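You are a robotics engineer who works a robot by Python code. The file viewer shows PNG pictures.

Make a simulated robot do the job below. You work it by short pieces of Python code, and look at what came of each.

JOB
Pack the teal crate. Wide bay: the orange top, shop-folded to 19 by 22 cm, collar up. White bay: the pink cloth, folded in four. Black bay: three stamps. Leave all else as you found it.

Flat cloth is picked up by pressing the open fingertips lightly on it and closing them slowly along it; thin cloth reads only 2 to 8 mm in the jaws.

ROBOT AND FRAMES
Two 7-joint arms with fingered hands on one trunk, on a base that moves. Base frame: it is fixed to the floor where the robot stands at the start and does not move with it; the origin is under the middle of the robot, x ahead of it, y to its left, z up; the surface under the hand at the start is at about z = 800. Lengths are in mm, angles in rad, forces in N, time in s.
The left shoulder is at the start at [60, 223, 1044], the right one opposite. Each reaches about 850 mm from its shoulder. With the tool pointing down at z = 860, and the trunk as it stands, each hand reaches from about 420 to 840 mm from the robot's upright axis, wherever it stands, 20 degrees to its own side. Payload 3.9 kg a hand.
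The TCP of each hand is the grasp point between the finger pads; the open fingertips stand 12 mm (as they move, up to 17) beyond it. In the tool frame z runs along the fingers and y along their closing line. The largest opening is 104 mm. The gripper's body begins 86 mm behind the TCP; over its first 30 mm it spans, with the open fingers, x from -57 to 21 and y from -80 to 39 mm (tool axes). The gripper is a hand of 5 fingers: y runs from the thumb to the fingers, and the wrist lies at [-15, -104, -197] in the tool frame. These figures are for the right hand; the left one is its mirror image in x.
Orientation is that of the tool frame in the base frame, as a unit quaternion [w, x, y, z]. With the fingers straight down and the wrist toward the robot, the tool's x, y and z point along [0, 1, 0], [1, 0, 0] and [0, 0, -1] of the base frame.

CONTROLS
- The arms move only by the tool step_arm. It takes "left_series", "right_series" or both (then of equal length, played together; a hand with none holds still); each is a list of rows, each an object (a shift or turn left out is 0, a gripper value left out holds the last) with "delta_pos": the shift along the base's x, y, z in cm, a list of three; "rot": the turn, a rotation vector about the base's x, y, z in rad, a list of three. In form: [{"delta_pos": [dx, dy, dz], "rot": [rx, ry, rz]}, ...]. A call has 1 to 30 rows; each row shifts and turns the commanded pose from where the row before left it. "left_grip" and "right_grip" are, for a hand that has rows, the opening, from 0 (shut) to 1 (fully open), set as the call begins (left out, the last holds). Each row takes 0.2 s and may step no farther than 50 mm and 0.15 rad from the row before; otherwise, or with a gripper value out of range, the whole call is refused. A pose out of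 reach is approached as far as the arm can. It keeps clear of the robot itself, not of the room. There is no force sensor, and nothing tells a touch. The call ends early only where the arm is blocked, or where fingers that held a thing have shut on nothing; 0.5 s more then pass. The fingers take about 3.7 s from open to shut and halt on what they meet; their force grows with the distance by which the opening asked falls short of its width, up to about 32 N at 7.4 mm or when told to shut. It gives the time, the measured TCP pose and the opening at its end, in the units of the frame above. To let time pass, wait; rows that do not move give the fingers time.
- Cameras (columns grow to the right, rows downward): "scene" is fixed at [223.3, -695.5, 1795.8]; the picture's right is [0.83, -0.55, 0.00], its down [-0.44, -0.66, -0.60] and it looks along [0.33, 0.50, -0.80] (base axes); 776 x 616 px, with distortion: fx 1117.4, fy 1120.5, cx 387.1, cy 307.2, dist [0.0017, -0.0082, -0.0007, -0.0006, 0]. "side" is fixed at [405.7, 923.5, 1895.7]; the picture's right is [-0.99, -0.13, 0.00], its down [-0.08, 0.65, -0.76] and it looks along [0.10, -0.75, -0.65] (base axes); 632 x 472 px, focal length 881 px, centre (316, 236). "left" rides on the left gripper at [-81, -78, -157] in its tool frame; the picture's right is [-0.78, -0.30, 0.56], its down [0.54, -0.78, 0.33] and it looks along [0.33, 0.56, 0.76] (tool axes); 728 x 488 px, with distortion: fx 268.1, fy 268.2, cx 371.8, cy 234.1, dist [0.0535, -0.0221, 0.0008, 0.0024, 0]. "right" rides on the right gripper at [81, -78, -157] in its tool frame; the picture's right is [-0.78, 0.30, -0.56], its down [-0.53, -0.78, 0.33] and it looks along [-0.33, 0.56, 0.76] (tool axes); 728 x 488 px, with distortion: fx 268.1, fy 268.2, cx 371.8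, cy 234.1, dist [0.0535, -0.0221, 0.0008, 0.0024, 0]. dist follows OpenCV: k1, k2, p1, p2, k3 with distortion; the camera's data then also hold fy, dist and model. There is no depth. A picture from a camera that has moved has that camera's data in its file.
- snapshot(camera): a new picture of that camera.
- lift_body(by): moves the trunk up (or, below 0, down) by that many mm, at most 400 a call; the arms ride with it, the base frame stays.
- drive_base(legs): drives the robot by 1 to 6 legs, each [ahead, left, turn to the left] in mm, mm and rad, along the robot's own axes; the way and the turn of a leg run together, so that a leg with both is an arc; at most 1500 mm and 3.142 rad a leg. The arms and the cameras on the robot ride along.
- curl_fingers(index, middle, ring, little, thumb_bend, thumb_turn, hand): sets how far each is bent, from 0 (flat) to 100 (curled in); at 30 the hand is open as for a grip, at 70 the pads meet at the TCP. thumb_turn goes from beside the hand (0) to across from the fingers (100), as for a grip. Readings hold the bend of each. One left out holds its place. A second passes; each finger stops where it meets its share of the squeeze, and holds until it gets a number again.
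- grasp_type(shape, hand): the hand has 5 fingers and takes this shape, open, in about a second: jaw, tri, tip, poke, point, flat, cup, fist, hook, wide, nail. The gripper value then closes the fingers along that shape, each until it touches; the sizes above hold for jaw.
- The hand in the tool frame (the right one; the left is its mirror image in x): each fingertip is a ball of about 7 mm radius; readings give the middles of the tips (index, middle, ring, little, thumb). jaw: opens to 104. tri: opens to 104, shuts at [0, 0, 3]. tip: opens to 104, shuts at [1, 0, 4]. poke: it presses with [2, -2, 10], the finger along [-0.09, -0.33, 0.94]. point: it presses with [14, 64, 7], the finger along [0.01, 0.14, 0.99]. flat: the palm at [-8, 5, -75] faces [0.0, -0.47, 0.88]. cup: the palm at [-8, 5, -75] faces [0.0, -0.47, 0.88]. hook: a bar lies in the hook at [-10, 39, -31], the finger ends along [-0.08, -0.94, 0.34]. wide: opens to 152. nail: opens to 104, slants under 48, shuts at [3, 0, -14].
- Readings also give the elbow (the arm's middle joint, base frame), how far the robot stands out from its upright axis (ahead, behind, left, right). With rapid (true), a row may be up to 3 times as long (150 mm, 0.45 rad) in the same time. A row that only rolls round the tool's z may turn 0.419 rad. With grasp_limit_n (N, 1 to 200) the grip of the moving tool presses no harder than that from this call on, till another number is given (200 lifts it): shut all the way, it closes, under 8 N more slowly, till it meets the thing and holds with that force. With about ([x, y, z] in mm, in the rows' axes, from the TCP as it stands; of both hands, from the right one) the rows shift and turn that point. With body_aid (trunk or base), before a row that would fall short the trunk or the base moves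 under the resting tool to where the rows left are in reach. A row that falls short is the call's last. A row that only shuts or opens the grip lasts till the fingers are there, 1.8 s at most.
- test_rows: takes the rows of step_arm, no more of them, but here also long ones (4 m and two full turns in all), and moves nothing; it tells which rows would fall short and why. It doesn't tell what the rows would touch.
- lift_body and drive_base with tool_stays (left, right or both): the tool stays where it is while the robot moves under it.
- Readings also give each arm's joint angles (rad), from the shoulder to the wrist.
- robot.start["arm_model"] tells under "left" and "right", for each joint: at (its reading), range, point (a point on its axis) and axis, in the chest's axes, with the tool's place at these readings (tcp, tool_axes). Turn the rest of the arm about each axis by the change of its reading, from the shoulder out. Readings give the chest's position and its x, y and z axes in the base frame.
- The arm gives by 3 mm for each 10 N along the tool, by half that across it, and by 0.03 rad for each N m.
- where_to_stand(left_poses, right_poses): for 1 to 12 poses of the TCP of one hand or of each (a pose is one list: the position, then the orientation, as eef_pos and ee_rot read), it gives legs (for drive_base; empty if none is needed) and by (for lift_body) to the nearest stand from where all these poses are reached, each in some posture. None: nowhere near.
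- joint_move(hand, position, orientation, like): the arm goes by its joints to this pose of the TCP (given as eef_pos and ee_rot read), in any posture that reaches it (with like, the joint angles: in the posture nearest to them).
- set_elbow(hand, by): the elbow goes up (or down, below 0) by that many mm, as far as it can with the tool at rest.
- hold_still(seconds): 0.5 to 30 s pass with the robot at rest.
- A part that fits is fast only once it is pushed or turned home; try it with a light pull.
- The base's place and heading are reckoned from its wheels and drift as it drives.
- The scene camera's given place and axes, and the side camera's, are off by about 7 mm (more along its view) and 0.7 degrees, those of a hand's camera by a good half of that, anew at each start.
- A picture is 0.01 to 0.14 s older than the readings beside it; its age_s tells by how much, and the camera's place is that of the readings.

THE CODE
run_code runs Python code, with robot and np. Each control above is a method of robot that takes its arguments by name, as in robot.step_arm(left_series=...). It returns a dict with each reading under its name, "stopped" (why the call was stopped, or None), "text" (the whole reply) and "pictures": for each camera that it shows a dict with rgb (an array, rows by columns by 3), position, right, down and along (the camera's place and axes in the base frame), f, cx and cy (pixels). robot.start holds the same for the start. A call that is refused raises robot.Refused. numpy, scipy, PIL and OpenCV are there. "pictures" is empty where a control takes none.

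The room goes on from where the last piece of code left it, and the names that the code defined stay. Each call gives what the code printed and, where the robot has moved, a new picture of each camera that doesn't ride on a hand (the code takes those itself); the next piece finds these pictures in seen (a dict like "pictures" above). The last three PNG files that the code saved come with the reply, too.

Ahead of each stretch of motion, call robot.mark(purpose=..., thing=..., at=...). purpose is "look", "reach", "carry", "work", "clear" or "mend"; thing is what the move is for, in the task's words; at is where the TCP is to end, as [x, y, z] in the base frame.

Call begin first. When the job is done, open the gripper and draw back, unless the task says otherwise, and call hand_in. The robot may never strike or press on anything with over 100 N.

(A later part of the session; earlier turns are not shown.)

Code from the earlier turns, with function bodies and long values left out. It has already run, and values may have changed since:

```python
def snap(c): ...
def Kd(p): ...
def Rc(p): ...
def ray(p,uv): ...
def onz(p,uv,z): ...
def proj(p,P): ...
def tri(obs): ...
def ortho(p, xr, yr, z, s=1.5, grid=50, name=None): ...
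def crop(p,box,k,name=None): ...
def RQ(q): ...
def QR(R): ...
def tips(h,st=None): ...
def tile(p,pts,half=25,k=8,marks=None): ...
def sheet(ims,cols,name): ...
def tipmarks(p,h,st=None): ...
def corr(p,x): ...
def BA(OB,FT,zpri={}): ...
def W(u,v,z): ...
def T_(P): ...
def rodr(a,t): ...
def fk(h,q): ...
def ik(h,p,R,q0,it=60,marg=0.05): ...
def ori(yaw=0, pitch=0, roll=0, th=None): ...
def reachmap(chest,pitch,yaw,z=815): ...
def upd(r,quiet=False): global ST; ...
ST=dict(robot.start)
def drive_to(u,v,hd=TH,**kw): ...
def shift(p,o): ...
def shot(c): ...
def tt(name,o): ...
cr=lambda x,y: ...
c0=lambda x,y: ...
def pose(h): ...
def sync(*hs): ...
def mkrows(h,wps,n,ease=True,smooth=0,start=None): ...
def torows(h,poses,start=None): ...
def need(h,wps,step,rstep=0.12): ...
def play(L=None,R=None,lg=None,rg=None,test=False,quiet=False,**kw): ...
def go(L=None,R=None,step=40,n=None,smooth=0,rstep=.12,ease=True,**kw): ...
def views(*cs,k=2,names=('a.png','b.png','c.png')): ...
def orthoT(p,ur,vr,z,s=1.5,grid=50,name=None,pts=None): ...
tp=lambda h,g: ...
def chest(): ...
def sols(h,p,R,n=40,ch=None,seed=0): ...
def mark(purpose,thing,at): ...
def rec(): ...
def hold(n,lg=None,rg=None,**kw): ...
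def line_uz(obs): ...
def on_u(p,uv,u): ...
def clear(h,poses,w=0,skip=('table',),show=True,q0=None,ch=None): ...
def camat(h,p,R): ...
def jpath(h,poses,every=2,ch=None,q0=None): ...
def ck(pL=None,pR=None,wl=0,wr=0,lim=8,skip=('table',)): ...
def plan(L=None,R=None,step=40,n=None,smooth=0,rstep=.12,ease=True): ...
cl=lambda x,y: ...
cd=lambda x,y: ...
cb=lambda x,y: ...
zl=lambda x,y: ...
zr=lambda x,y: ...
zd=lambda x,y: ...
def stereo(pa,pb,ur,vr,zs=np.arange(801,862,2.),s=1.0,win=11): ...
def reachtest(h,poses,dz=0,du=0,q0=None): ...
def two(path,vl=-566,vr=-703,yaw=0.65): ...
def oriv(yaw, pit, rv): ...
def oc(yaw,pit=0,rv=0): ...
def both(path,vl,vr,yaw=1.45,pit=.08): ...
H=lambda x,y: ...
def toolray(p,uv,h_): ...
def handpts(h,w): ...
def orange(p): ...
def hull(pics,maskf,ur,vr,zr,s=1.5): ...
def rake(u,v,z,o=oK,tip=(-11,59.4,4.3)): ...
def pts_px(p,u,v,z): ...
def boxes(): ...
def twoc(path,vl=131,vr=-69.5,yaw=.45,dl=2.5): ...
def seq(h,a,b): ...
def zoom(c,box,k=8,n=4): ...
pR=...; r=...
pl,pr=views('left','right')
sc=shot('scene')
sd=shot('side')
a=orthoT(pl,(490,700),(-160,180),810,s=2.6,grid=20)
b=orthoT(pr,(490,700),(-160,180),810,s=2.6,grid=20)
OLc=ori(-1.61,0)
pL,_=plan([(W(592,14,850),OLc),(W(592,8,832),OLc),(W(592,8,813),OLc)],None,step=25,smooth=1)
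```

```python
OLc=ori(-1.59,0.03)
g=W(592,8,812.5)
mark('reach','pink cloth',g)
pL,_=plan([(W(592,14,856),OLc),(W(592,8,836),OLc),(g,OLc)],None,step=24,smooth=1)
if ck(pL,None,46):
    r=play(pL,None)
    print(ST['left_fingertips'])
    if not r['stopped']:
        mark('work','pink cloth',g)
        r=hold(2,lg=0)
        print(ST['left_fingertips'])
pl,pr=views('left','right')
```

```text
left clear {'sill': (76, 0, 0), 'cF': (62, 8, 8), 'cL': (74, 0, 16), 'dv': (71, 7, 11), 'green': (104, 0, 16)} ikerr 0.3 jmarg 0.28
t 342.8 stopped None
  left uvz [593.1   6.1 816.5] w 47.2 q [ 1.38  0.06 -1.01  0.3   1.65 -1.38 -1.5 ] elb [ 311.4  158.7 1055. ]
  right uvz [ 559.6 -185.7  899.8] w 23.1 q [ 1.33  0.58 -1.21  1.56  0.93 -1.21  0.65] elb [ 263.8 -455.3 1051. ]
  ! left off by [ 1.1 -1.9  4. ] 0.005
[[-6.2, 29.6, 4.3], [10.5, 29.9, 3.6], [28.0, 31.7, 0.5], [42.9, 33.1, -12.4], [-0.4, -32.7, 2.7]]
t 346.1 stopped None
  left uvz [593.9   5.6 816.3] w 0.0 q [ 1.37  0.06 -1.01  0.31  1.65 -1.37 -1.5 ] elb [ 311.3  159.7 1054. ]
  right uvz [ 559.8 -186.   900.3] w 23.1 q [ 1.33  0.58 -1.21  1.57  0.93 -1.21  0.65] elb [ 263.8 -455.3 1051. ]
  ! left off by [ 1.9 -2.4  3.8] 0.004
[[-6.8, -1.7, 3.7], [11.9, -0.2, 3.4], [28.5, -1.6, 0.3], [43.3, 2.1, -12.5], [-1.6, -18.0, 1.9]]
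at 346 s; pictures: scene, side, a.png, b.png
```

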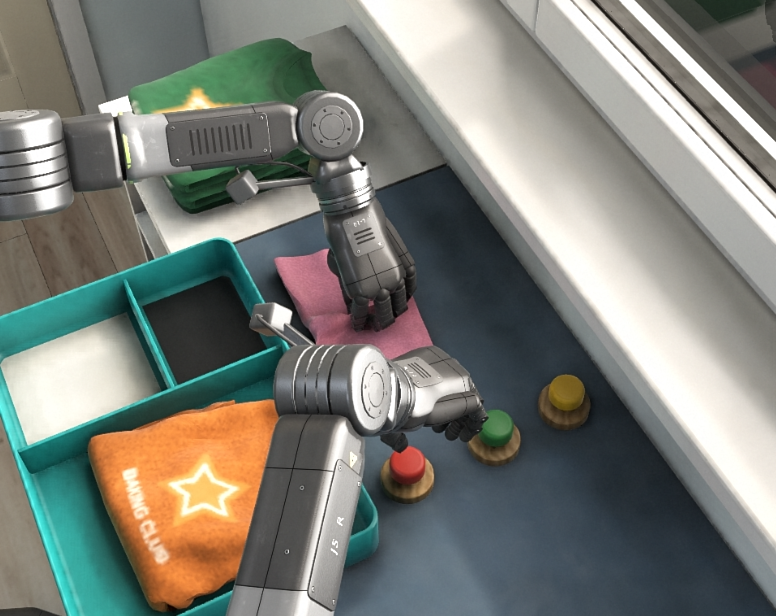

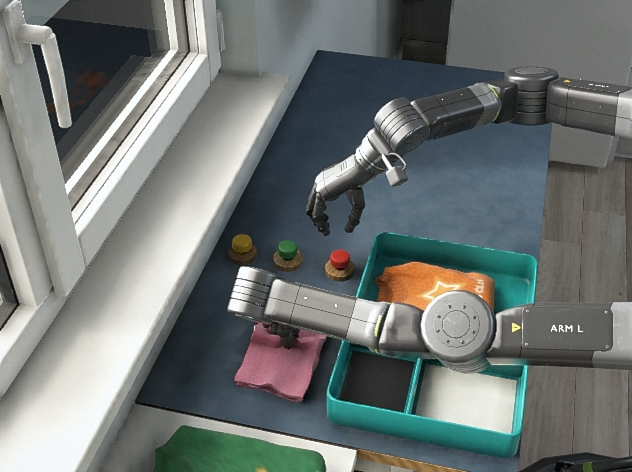

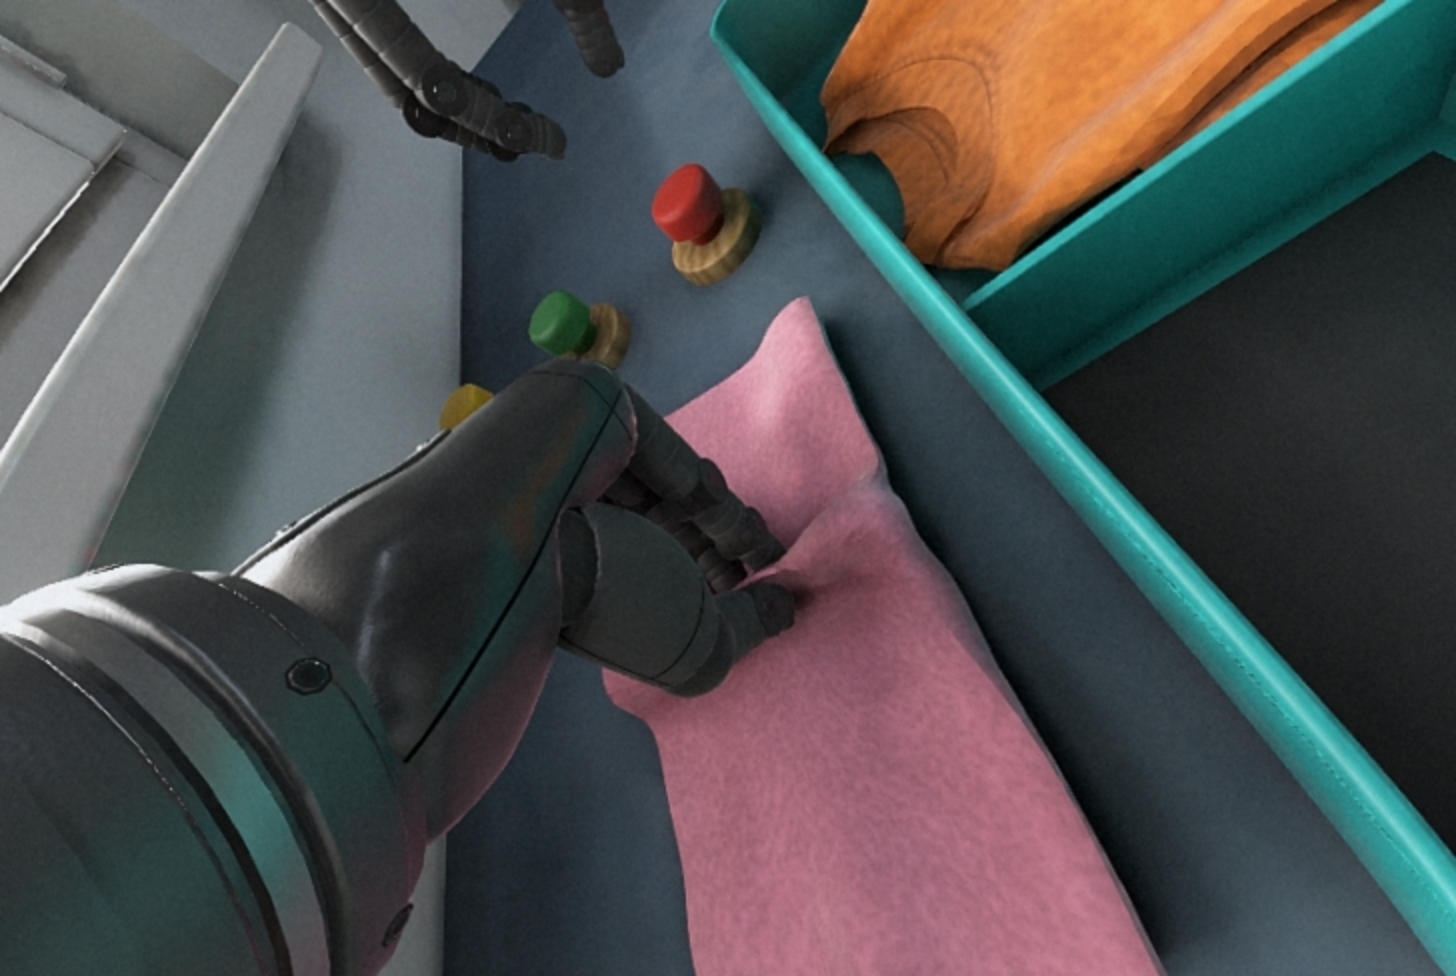

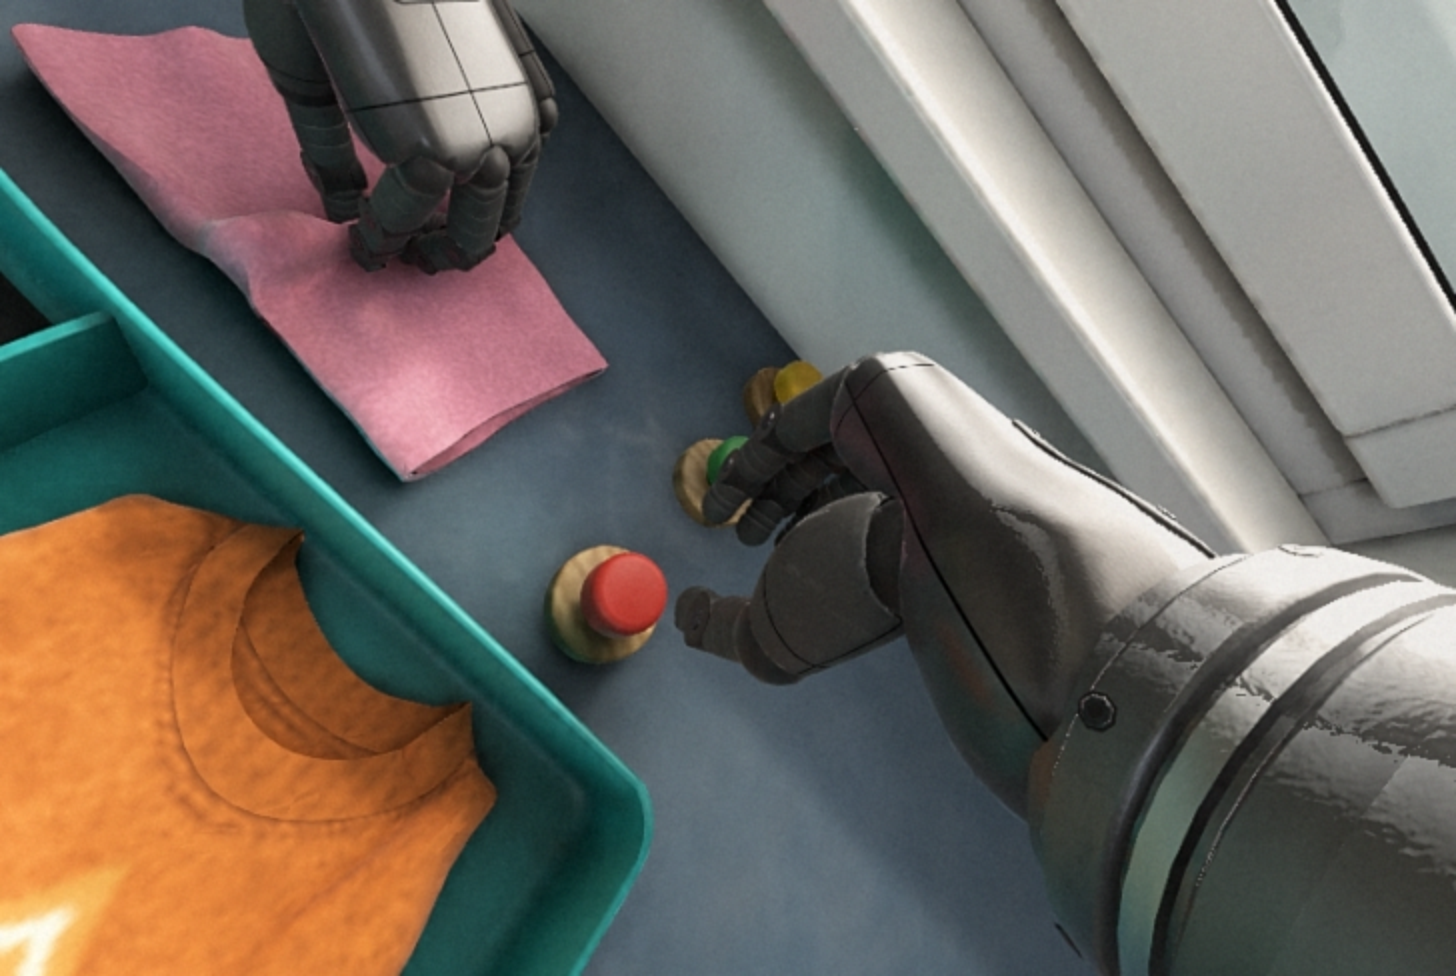

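```python
mark('work','pink cloth',W(585,12,975))
pL,_=plan([(W(592,8,900),ori(-1.58,0.02)),(W(585,12,975),ori(-1.55,0))],None,step=20,smooth=1)
if ck(pL,None,0): r=play(pL,None)
print(ST['left_fingertips'])
pl,pr=views('left','right')
```

```text
left clear {'sill': (79, 0, 20), 'cF': (63, 0, 8), 'cL': (107, 0, 21), 'dv': (70, 0, 11)} ikerr 0.5 jmarg 0.31
t 349.0 stopped None
  left uvz [585.4  10.2 974.3] w 0.0 q [ 1.54  0.23 -1.02  0.71  1.67 -1.53 -1.09] elb [ 315.6  212.7 1107. ]
  right uvz [ 560.1 -185.9  900.1] w 23.1 q [ 1.34  0.58 -1.21  1.57  0.93 -1.22  0.65] elb [ 263.9 -456.2 1051. ]
[[-5.4, 0.5, 2.6], [12.3, 0.1, 4.2], [28.5, -1.6, 0.3], [43.3, 2.1, -12.5], [-0.6, -17.2, 1.8]]
at 350 s; pictures: scene, side, a.png, b.png
```

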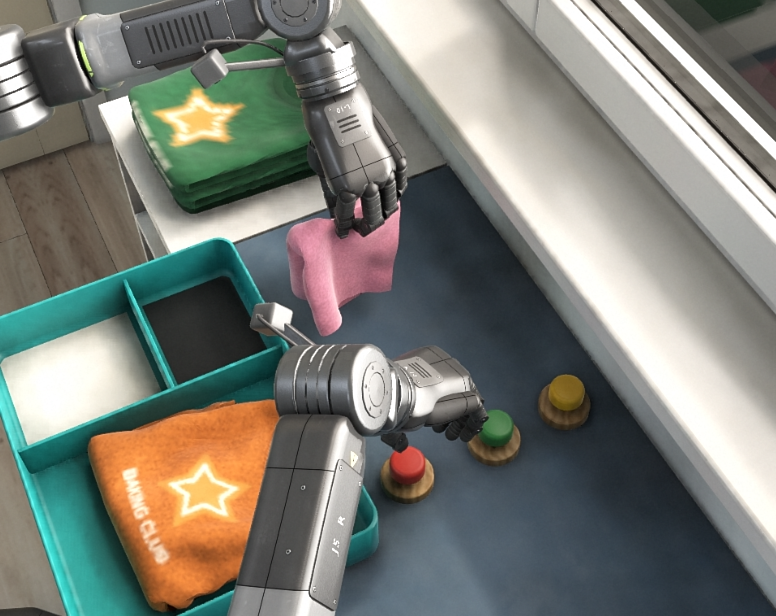

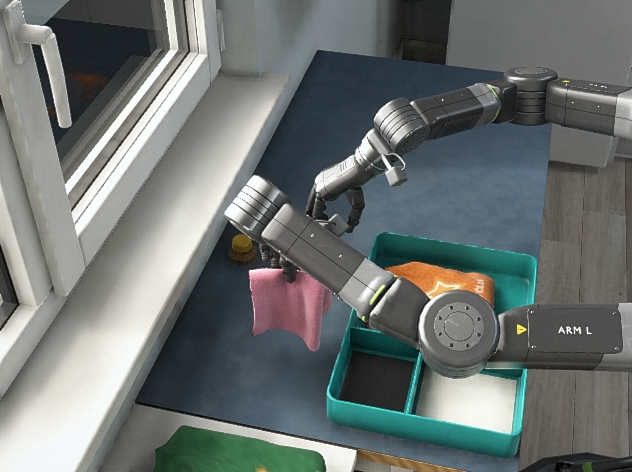

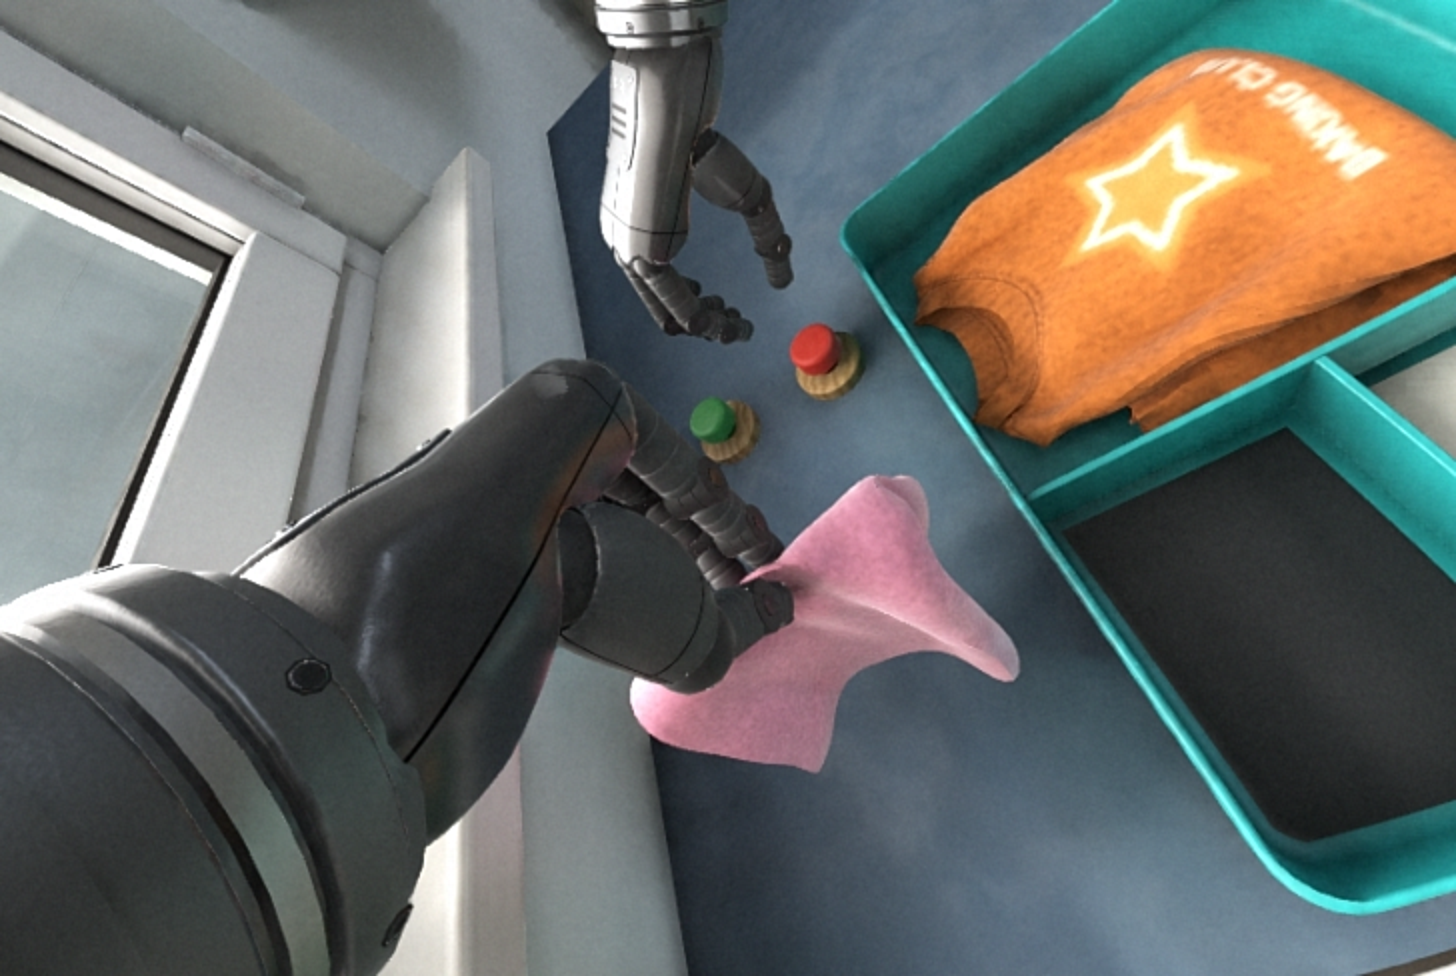

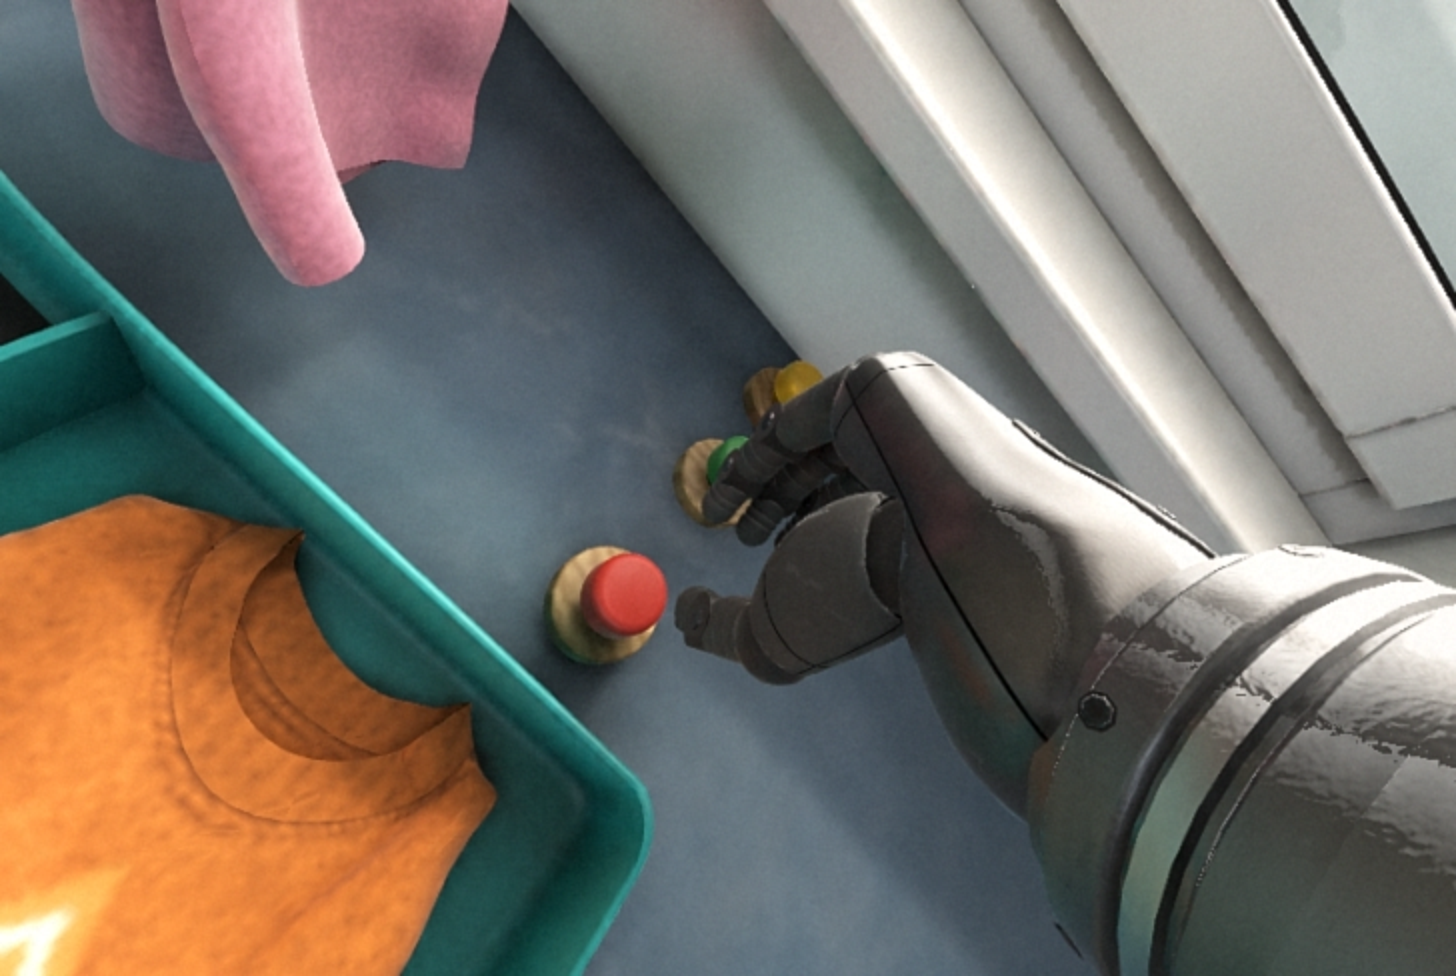

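```python
sc=shot('scene');sd=shot('side')
tt('Rnear',[(sc,(329,333)),(pr,H(330,280))])
tt('Rfar',[(sc,(390,291)),(pr,H(465,167))])
tt('Lnear',[(sd,(314,350)),(pl,H(1012,675))])
tt('Lfar',[(sd,(254,336)),(pl,H(819,772))])
A=zoom('scene',(275,190,415,345),6)
B=zoom('side',(235,255,345,365),8)
sheet([A,B],2,'c.png')
a=orthoT(sd,(170,530),(-60,330),855,s=2.2,grid=20,name='a.png')
b=orthoT(sc,(170,530),(-60,330),855,s=2.2,grid=20,name='b.png')
```

```text
Rnear uvz [537.1 -39.6 883.9] [0.4, 0.4]
Rfar uvz [623.6  -2.5 861. ] [0.1, 0.1]
Lnear uvz [540.1  62.6 852. ] [2.1, 2.1]
Lfar uvz [634.8  72.7 871.8] [2.4, 2.4]
at 350 s; pictures: c.png, a.png, b.png
```

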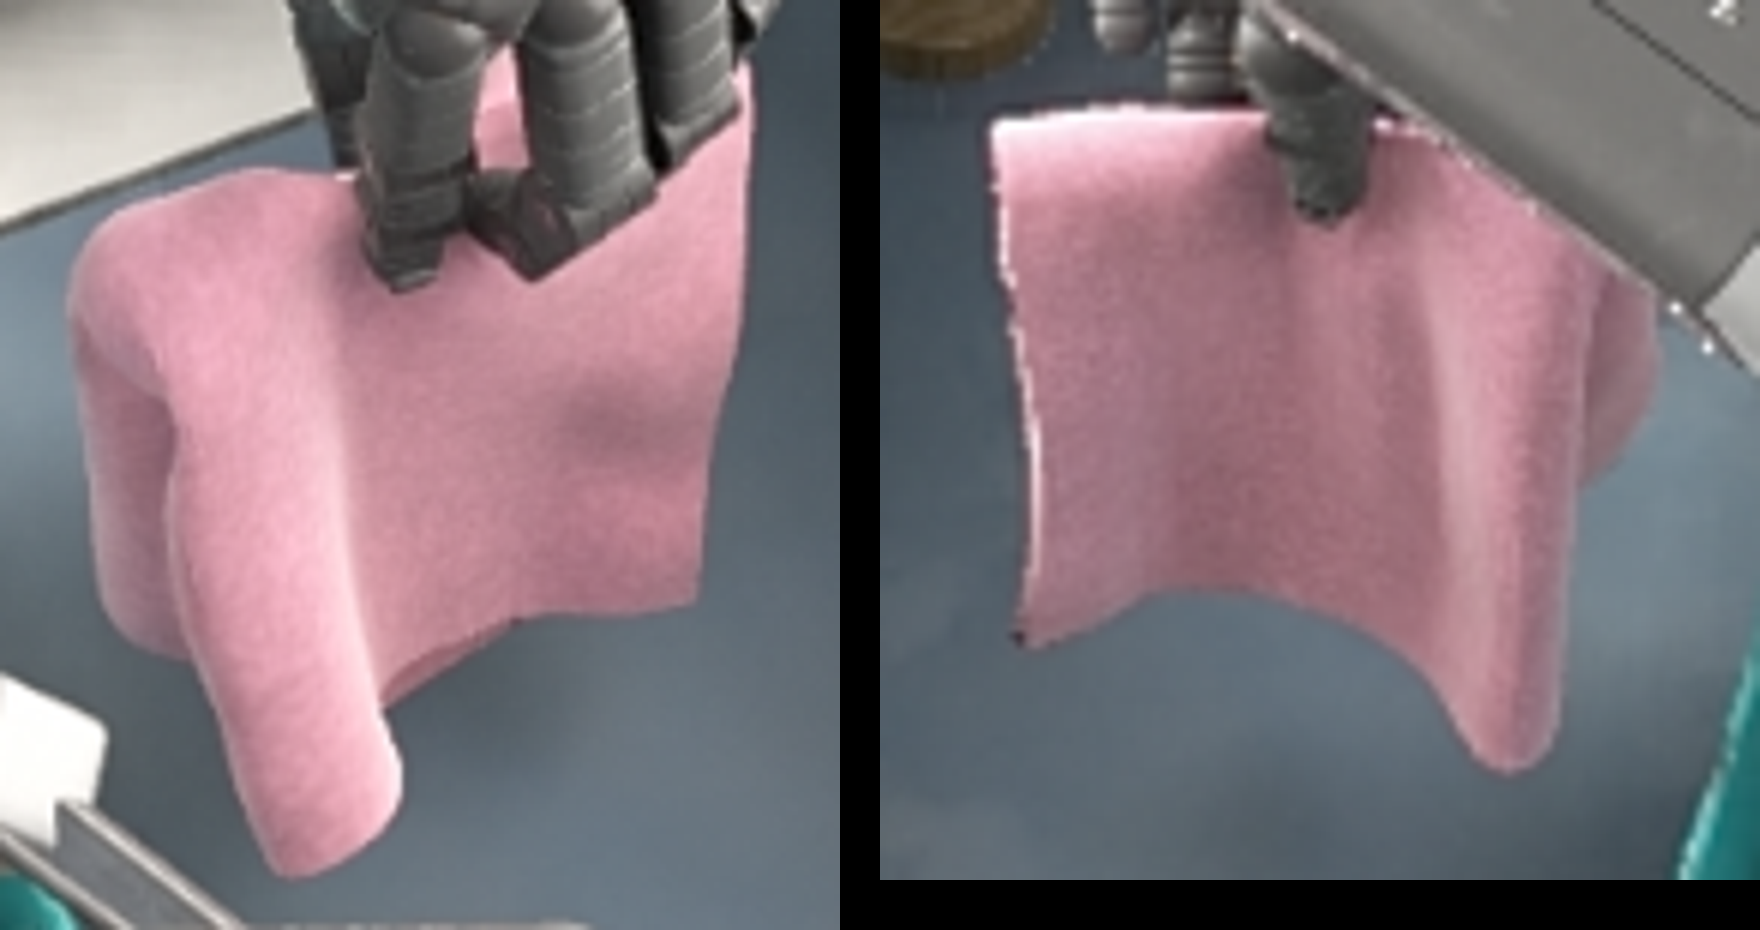

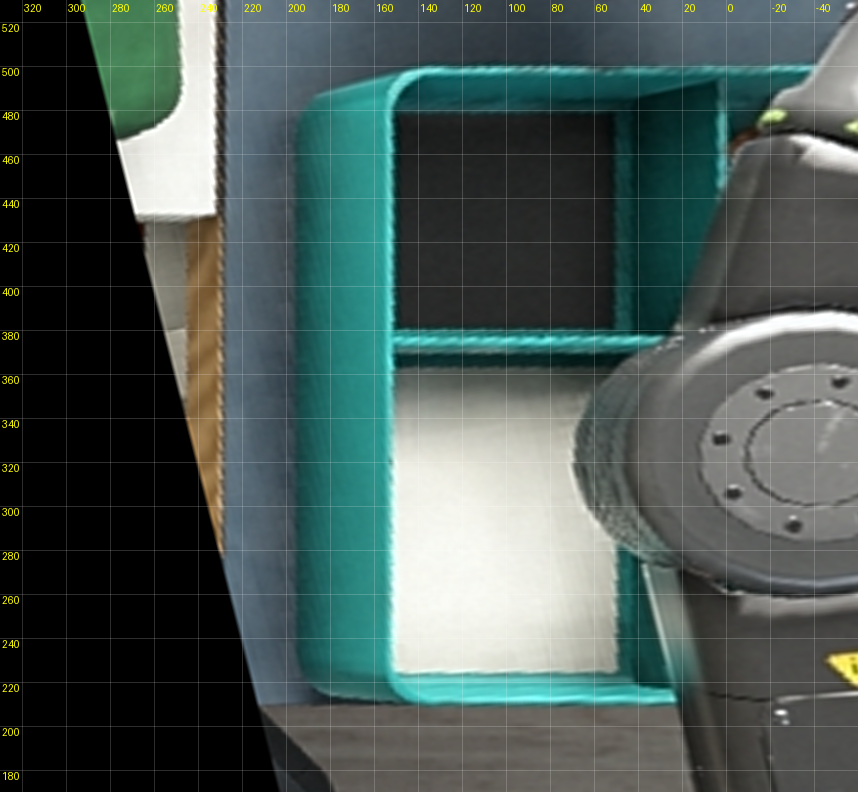

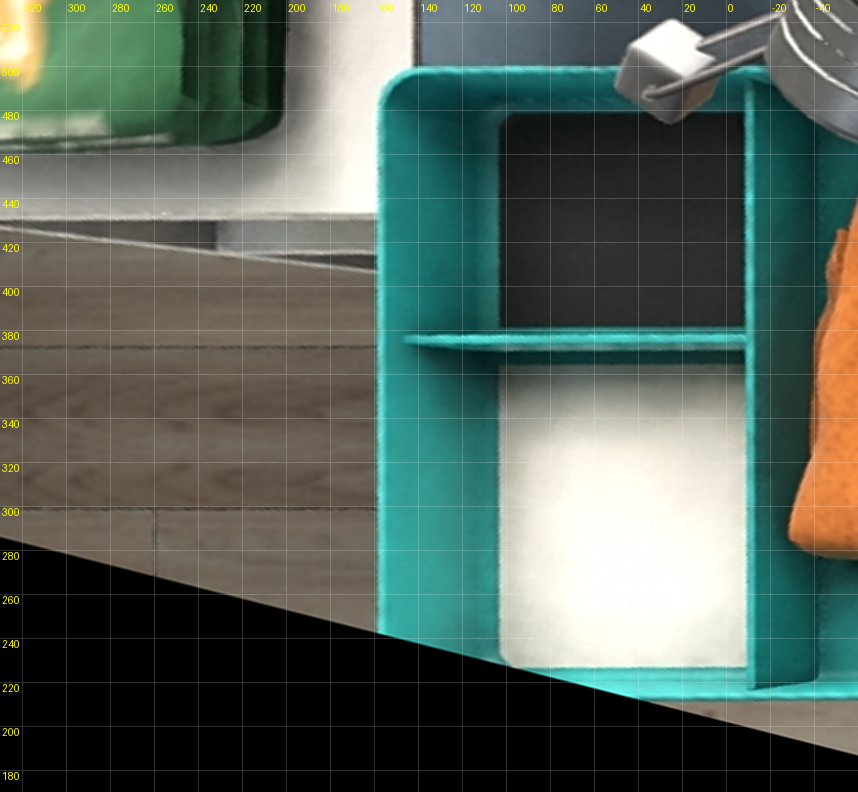

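```python
yw=-1.57
wp1=[(W(565,8,992),ori(yw,0)),(W(420,-15,994),ori(yw,0)),(W(310,-82,985),ori(yw,0)),(W(289,-84,950),ori(yw,0.05))]
wp2=[(W(289,-72,935),ori(yw,.08)),(W(289,-30,905),ori(yw,.15)),(W(289,15,880),ori(yw,.2)),(W(289,60,857),ori(yw,.2)),(W(289,100,845),ori(yw,.1))]
p1=mkrows('left',wp1,14,smooth=1);p2=mkrows('left',wp2,12,smooth=1,start=p1[-1])
print(ck(p1+p2,None,18))
c,Rch=chest();print(reachtest('left',wp1+wp2))
```

```text
left clear {'sill': (116, 0, 3), 'cN': (50, 25, 11), 'cL': (21, 25, 17), 'dv': (22, 20, 13), 'dv2': (37, 25, 15)} ikerr 0.5 jmarg 0.29
True
[(0, 0.45, 6), (0, 0.55, 6), (0, 0.46, 4), (0, 0.36, 4), (0, 0.33, 4), (0, 0.29, 4), (0, 0.3, 4), (0, 0.33, 4), (0, 0.35, 4)]
at 350 s; pictures: scene, side
```

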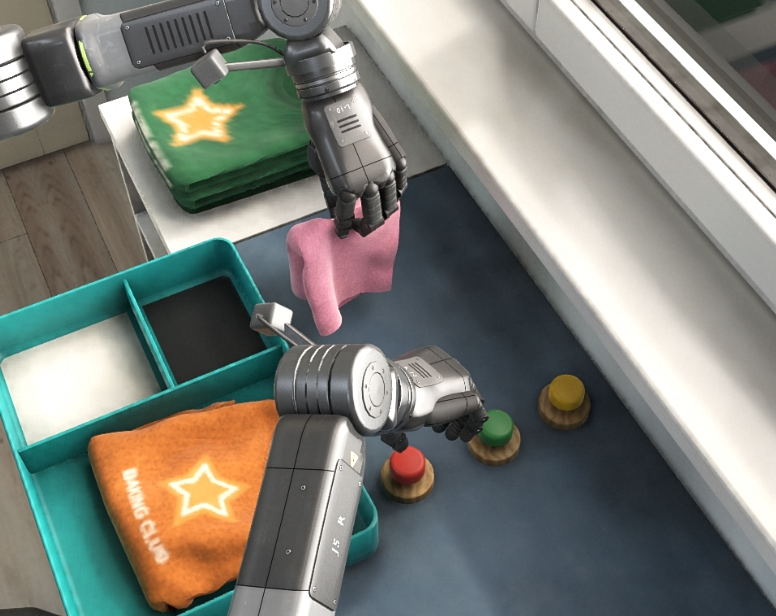

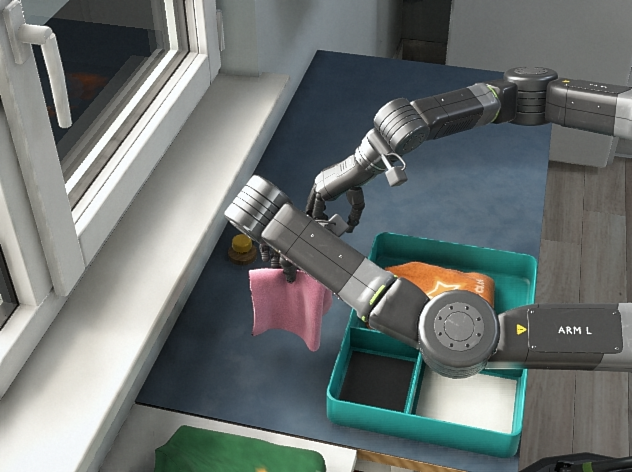

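```python
mark('carry','pink cloth',W(289,100,845))
r=play(p1,None)
pl,=views('left')
print(ST['left_fingertips'])
```

```text
t 353.2 stopped None
  left uvz [288.4 -84.8 949.4] w 0.0 q [ 1.26  0.54 -1.1   2.15  1.46 -1.27 -0.06] elb [ 265.1  308.1 1029. ]
  right uvz [ 560.2 -185.9  900. ] w 23.1 q [ 1.34  0.58 -1.21  1.57  0.93 -1.21  0.65] elb [ 263.8 -455.3 1051. ]
[[-5.4, 0.5, 2.6], [11.7, 1.0, 3.5], [28.5, -1.6, 0.3], [43.3, 2.1, -12.5], [-1.8, -16.8, 1.9]]
at 353 s; pictures: scene, side, a.png
```

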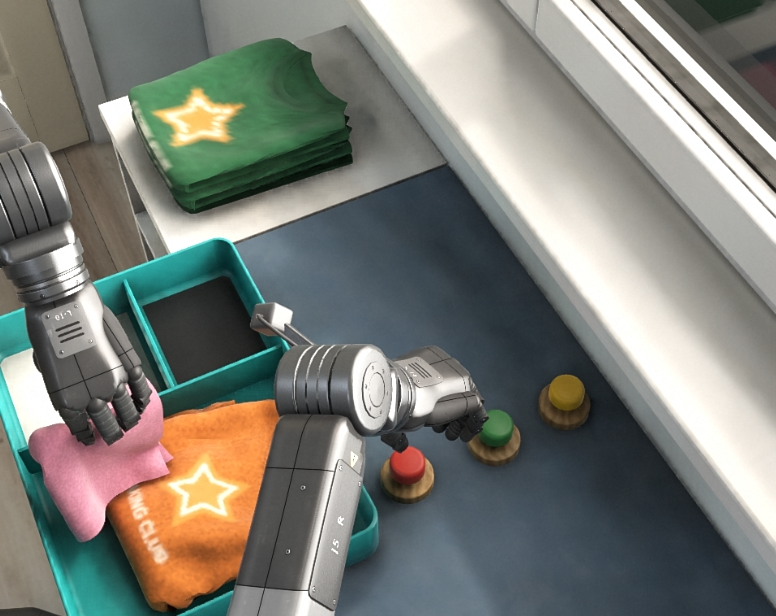

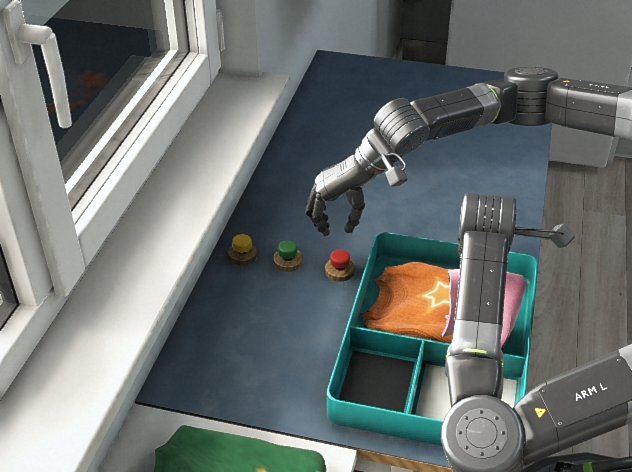

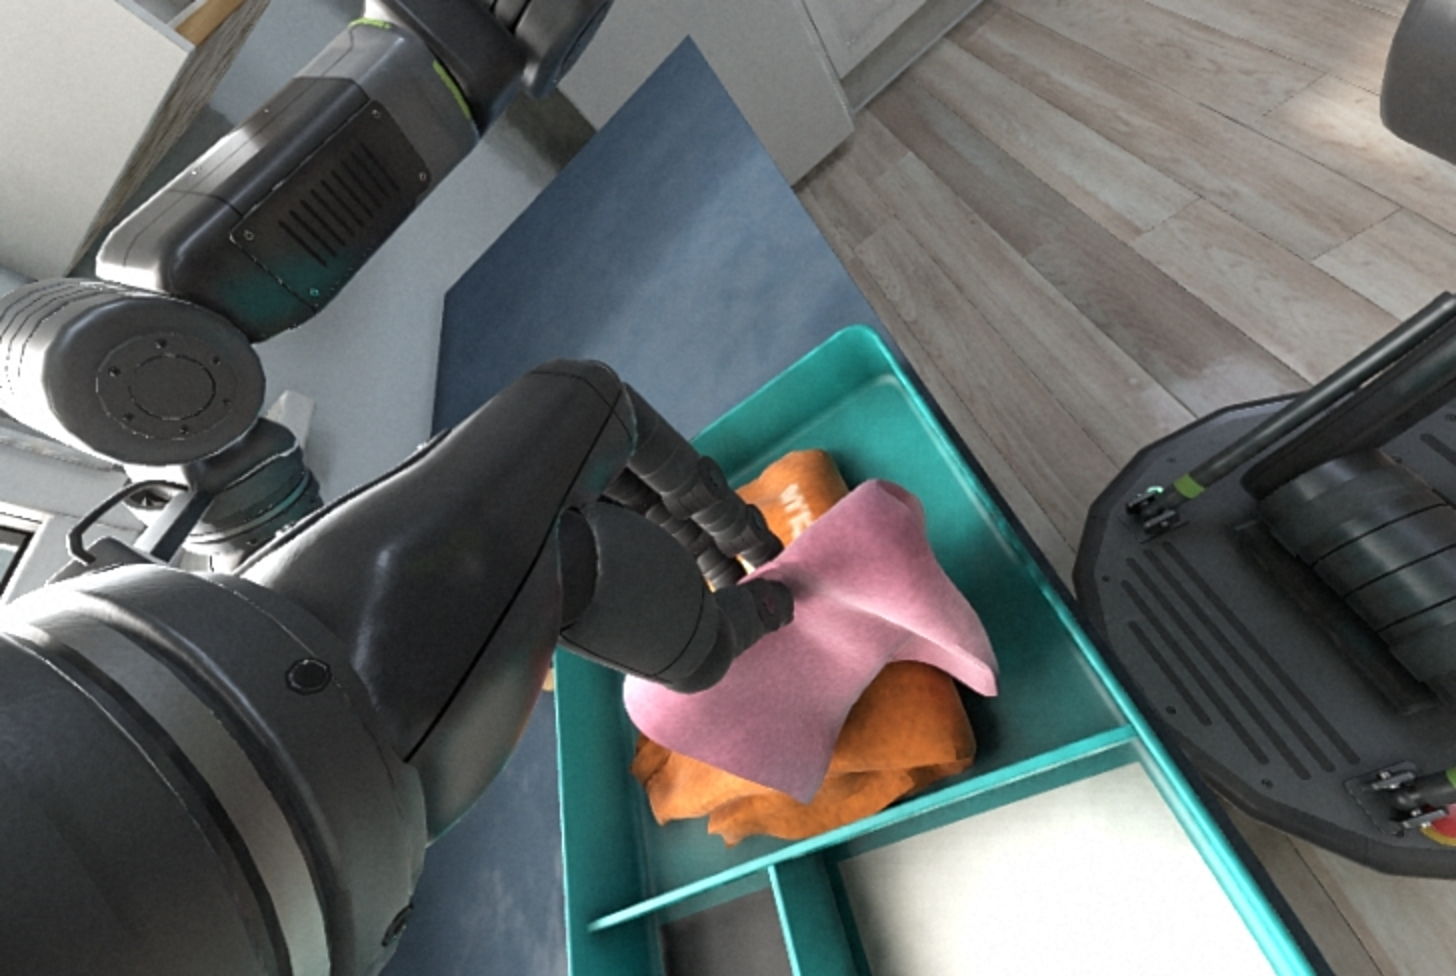

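```python
pL=mkrows('left',[(W(289,-74,934),ori(yw,.08)),(W(289,-30,903),ori(yw,.15)),(W(289,15,880),ori(yw,.2)),(W(289,40,867),ori(yw,.2))],9,smooth=1)
r=play(pL,None)
pl,=views('left')
A=zoom('scene',(0,290,190,500),5,2)
A.save('b.png')
```

```text
t 356.3 stopped None
  left uvz [289.4  39.6 865.9] w 0.0 q [ 0.88  1.04 -1.    2.19  1.69 -0.97 -0.66] elb [ 130.7  429.  1013. ]
  right uvz [ 560.  -185.1  900.1] w 23.1 q [ 1.33  0.58 -1.21  1.56  0.93 -1.21  0.65] elb [ 263.8 -455.3 1051. ]
at 356 s; pictures: scene, side, a.png, b.png
```

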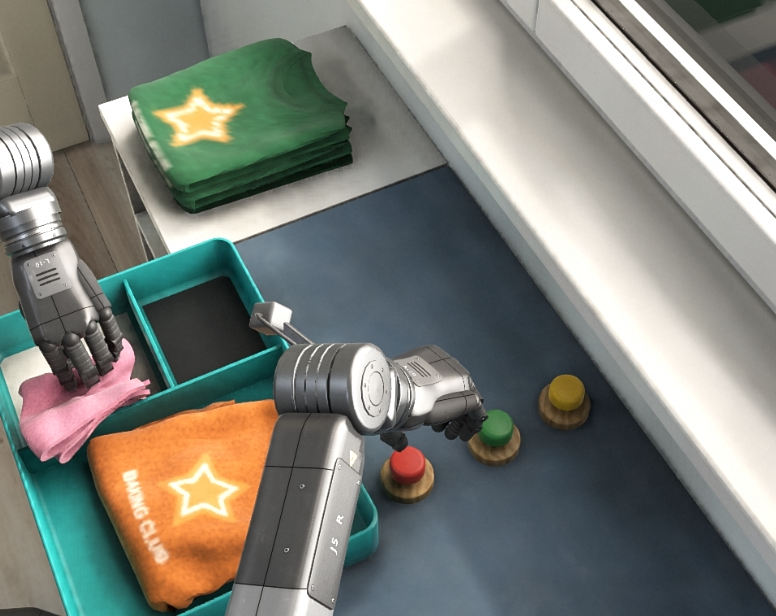

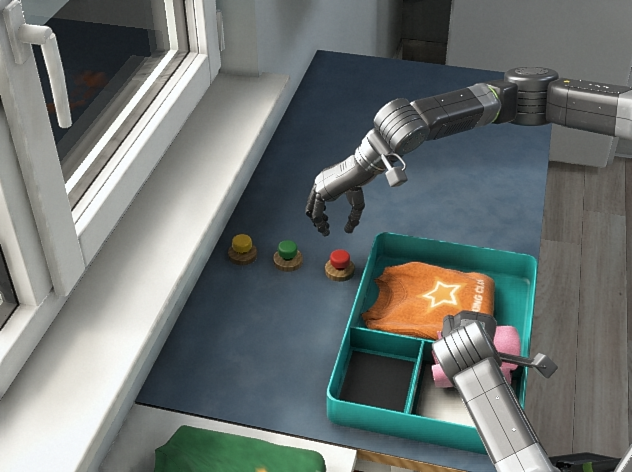

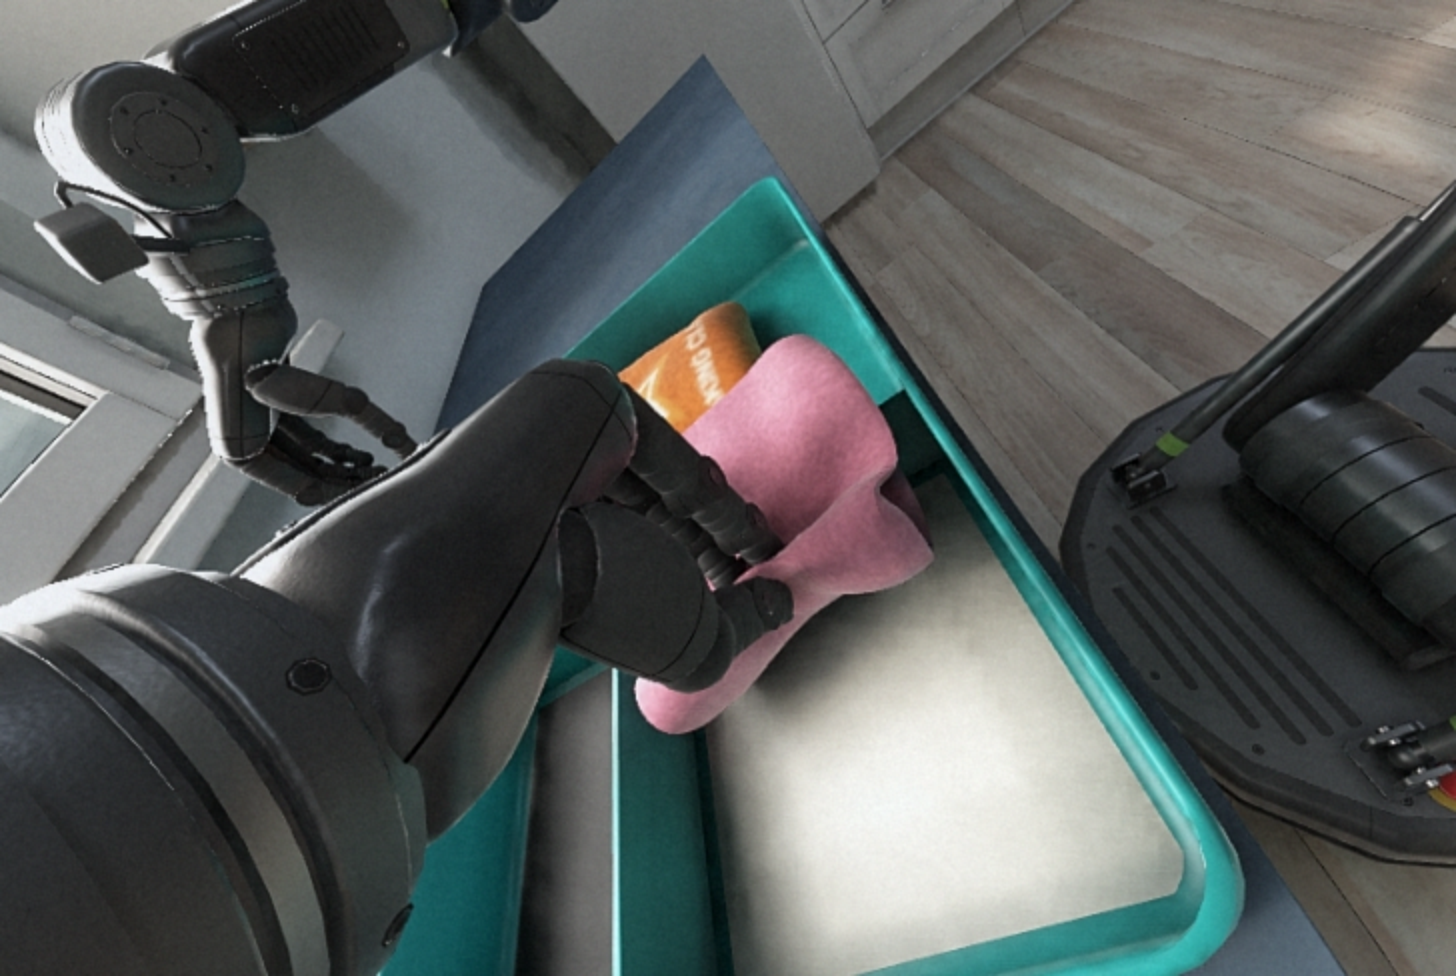

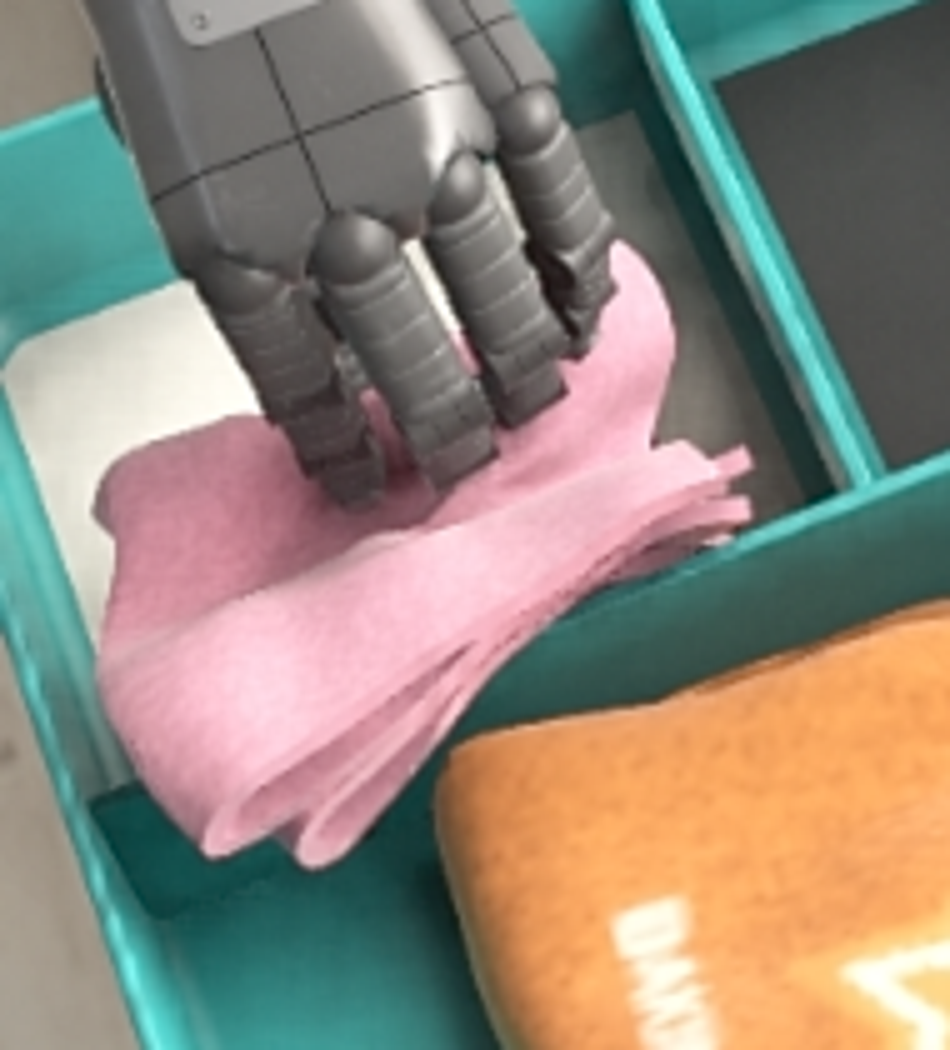

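```python
pL=mkrows('left',[(W(289,72,852),ori(yw,.18)),(W(289,103,842),ori(yw,.1))],6,smooth=1)
if ck(pL,None,18): r=play(pL,None)
pl,=views('left')
A=zoom('scene',(0,270,190,480),5,2)
A.save('b.png')
```

```text
left clear {'cN': (50, 5, 11), 'cL': (17, 5, 17), 'dv': (30, 0, 13), 'dv2': (36, 5, 15)} ikerr 0.2 jmarg 0.33
t 357.9 stopped None
  left uvz [289.  102.7 841.1] w 0.0 q [ 0.82  1.17 -0.99  2.15  1.74 -1.02 -0.82] elb [  99.8  450.3 1033. ]
  right uvz [ 560.  -185.1  900.1] w 23.1 q [ 1.33  0.58 -1.21  1.56  0.93 -1.21  0.65] elb [ 263.8 -455.3 1051. ]
at 358 s; pictures: scene, side, a.png, b.png
```

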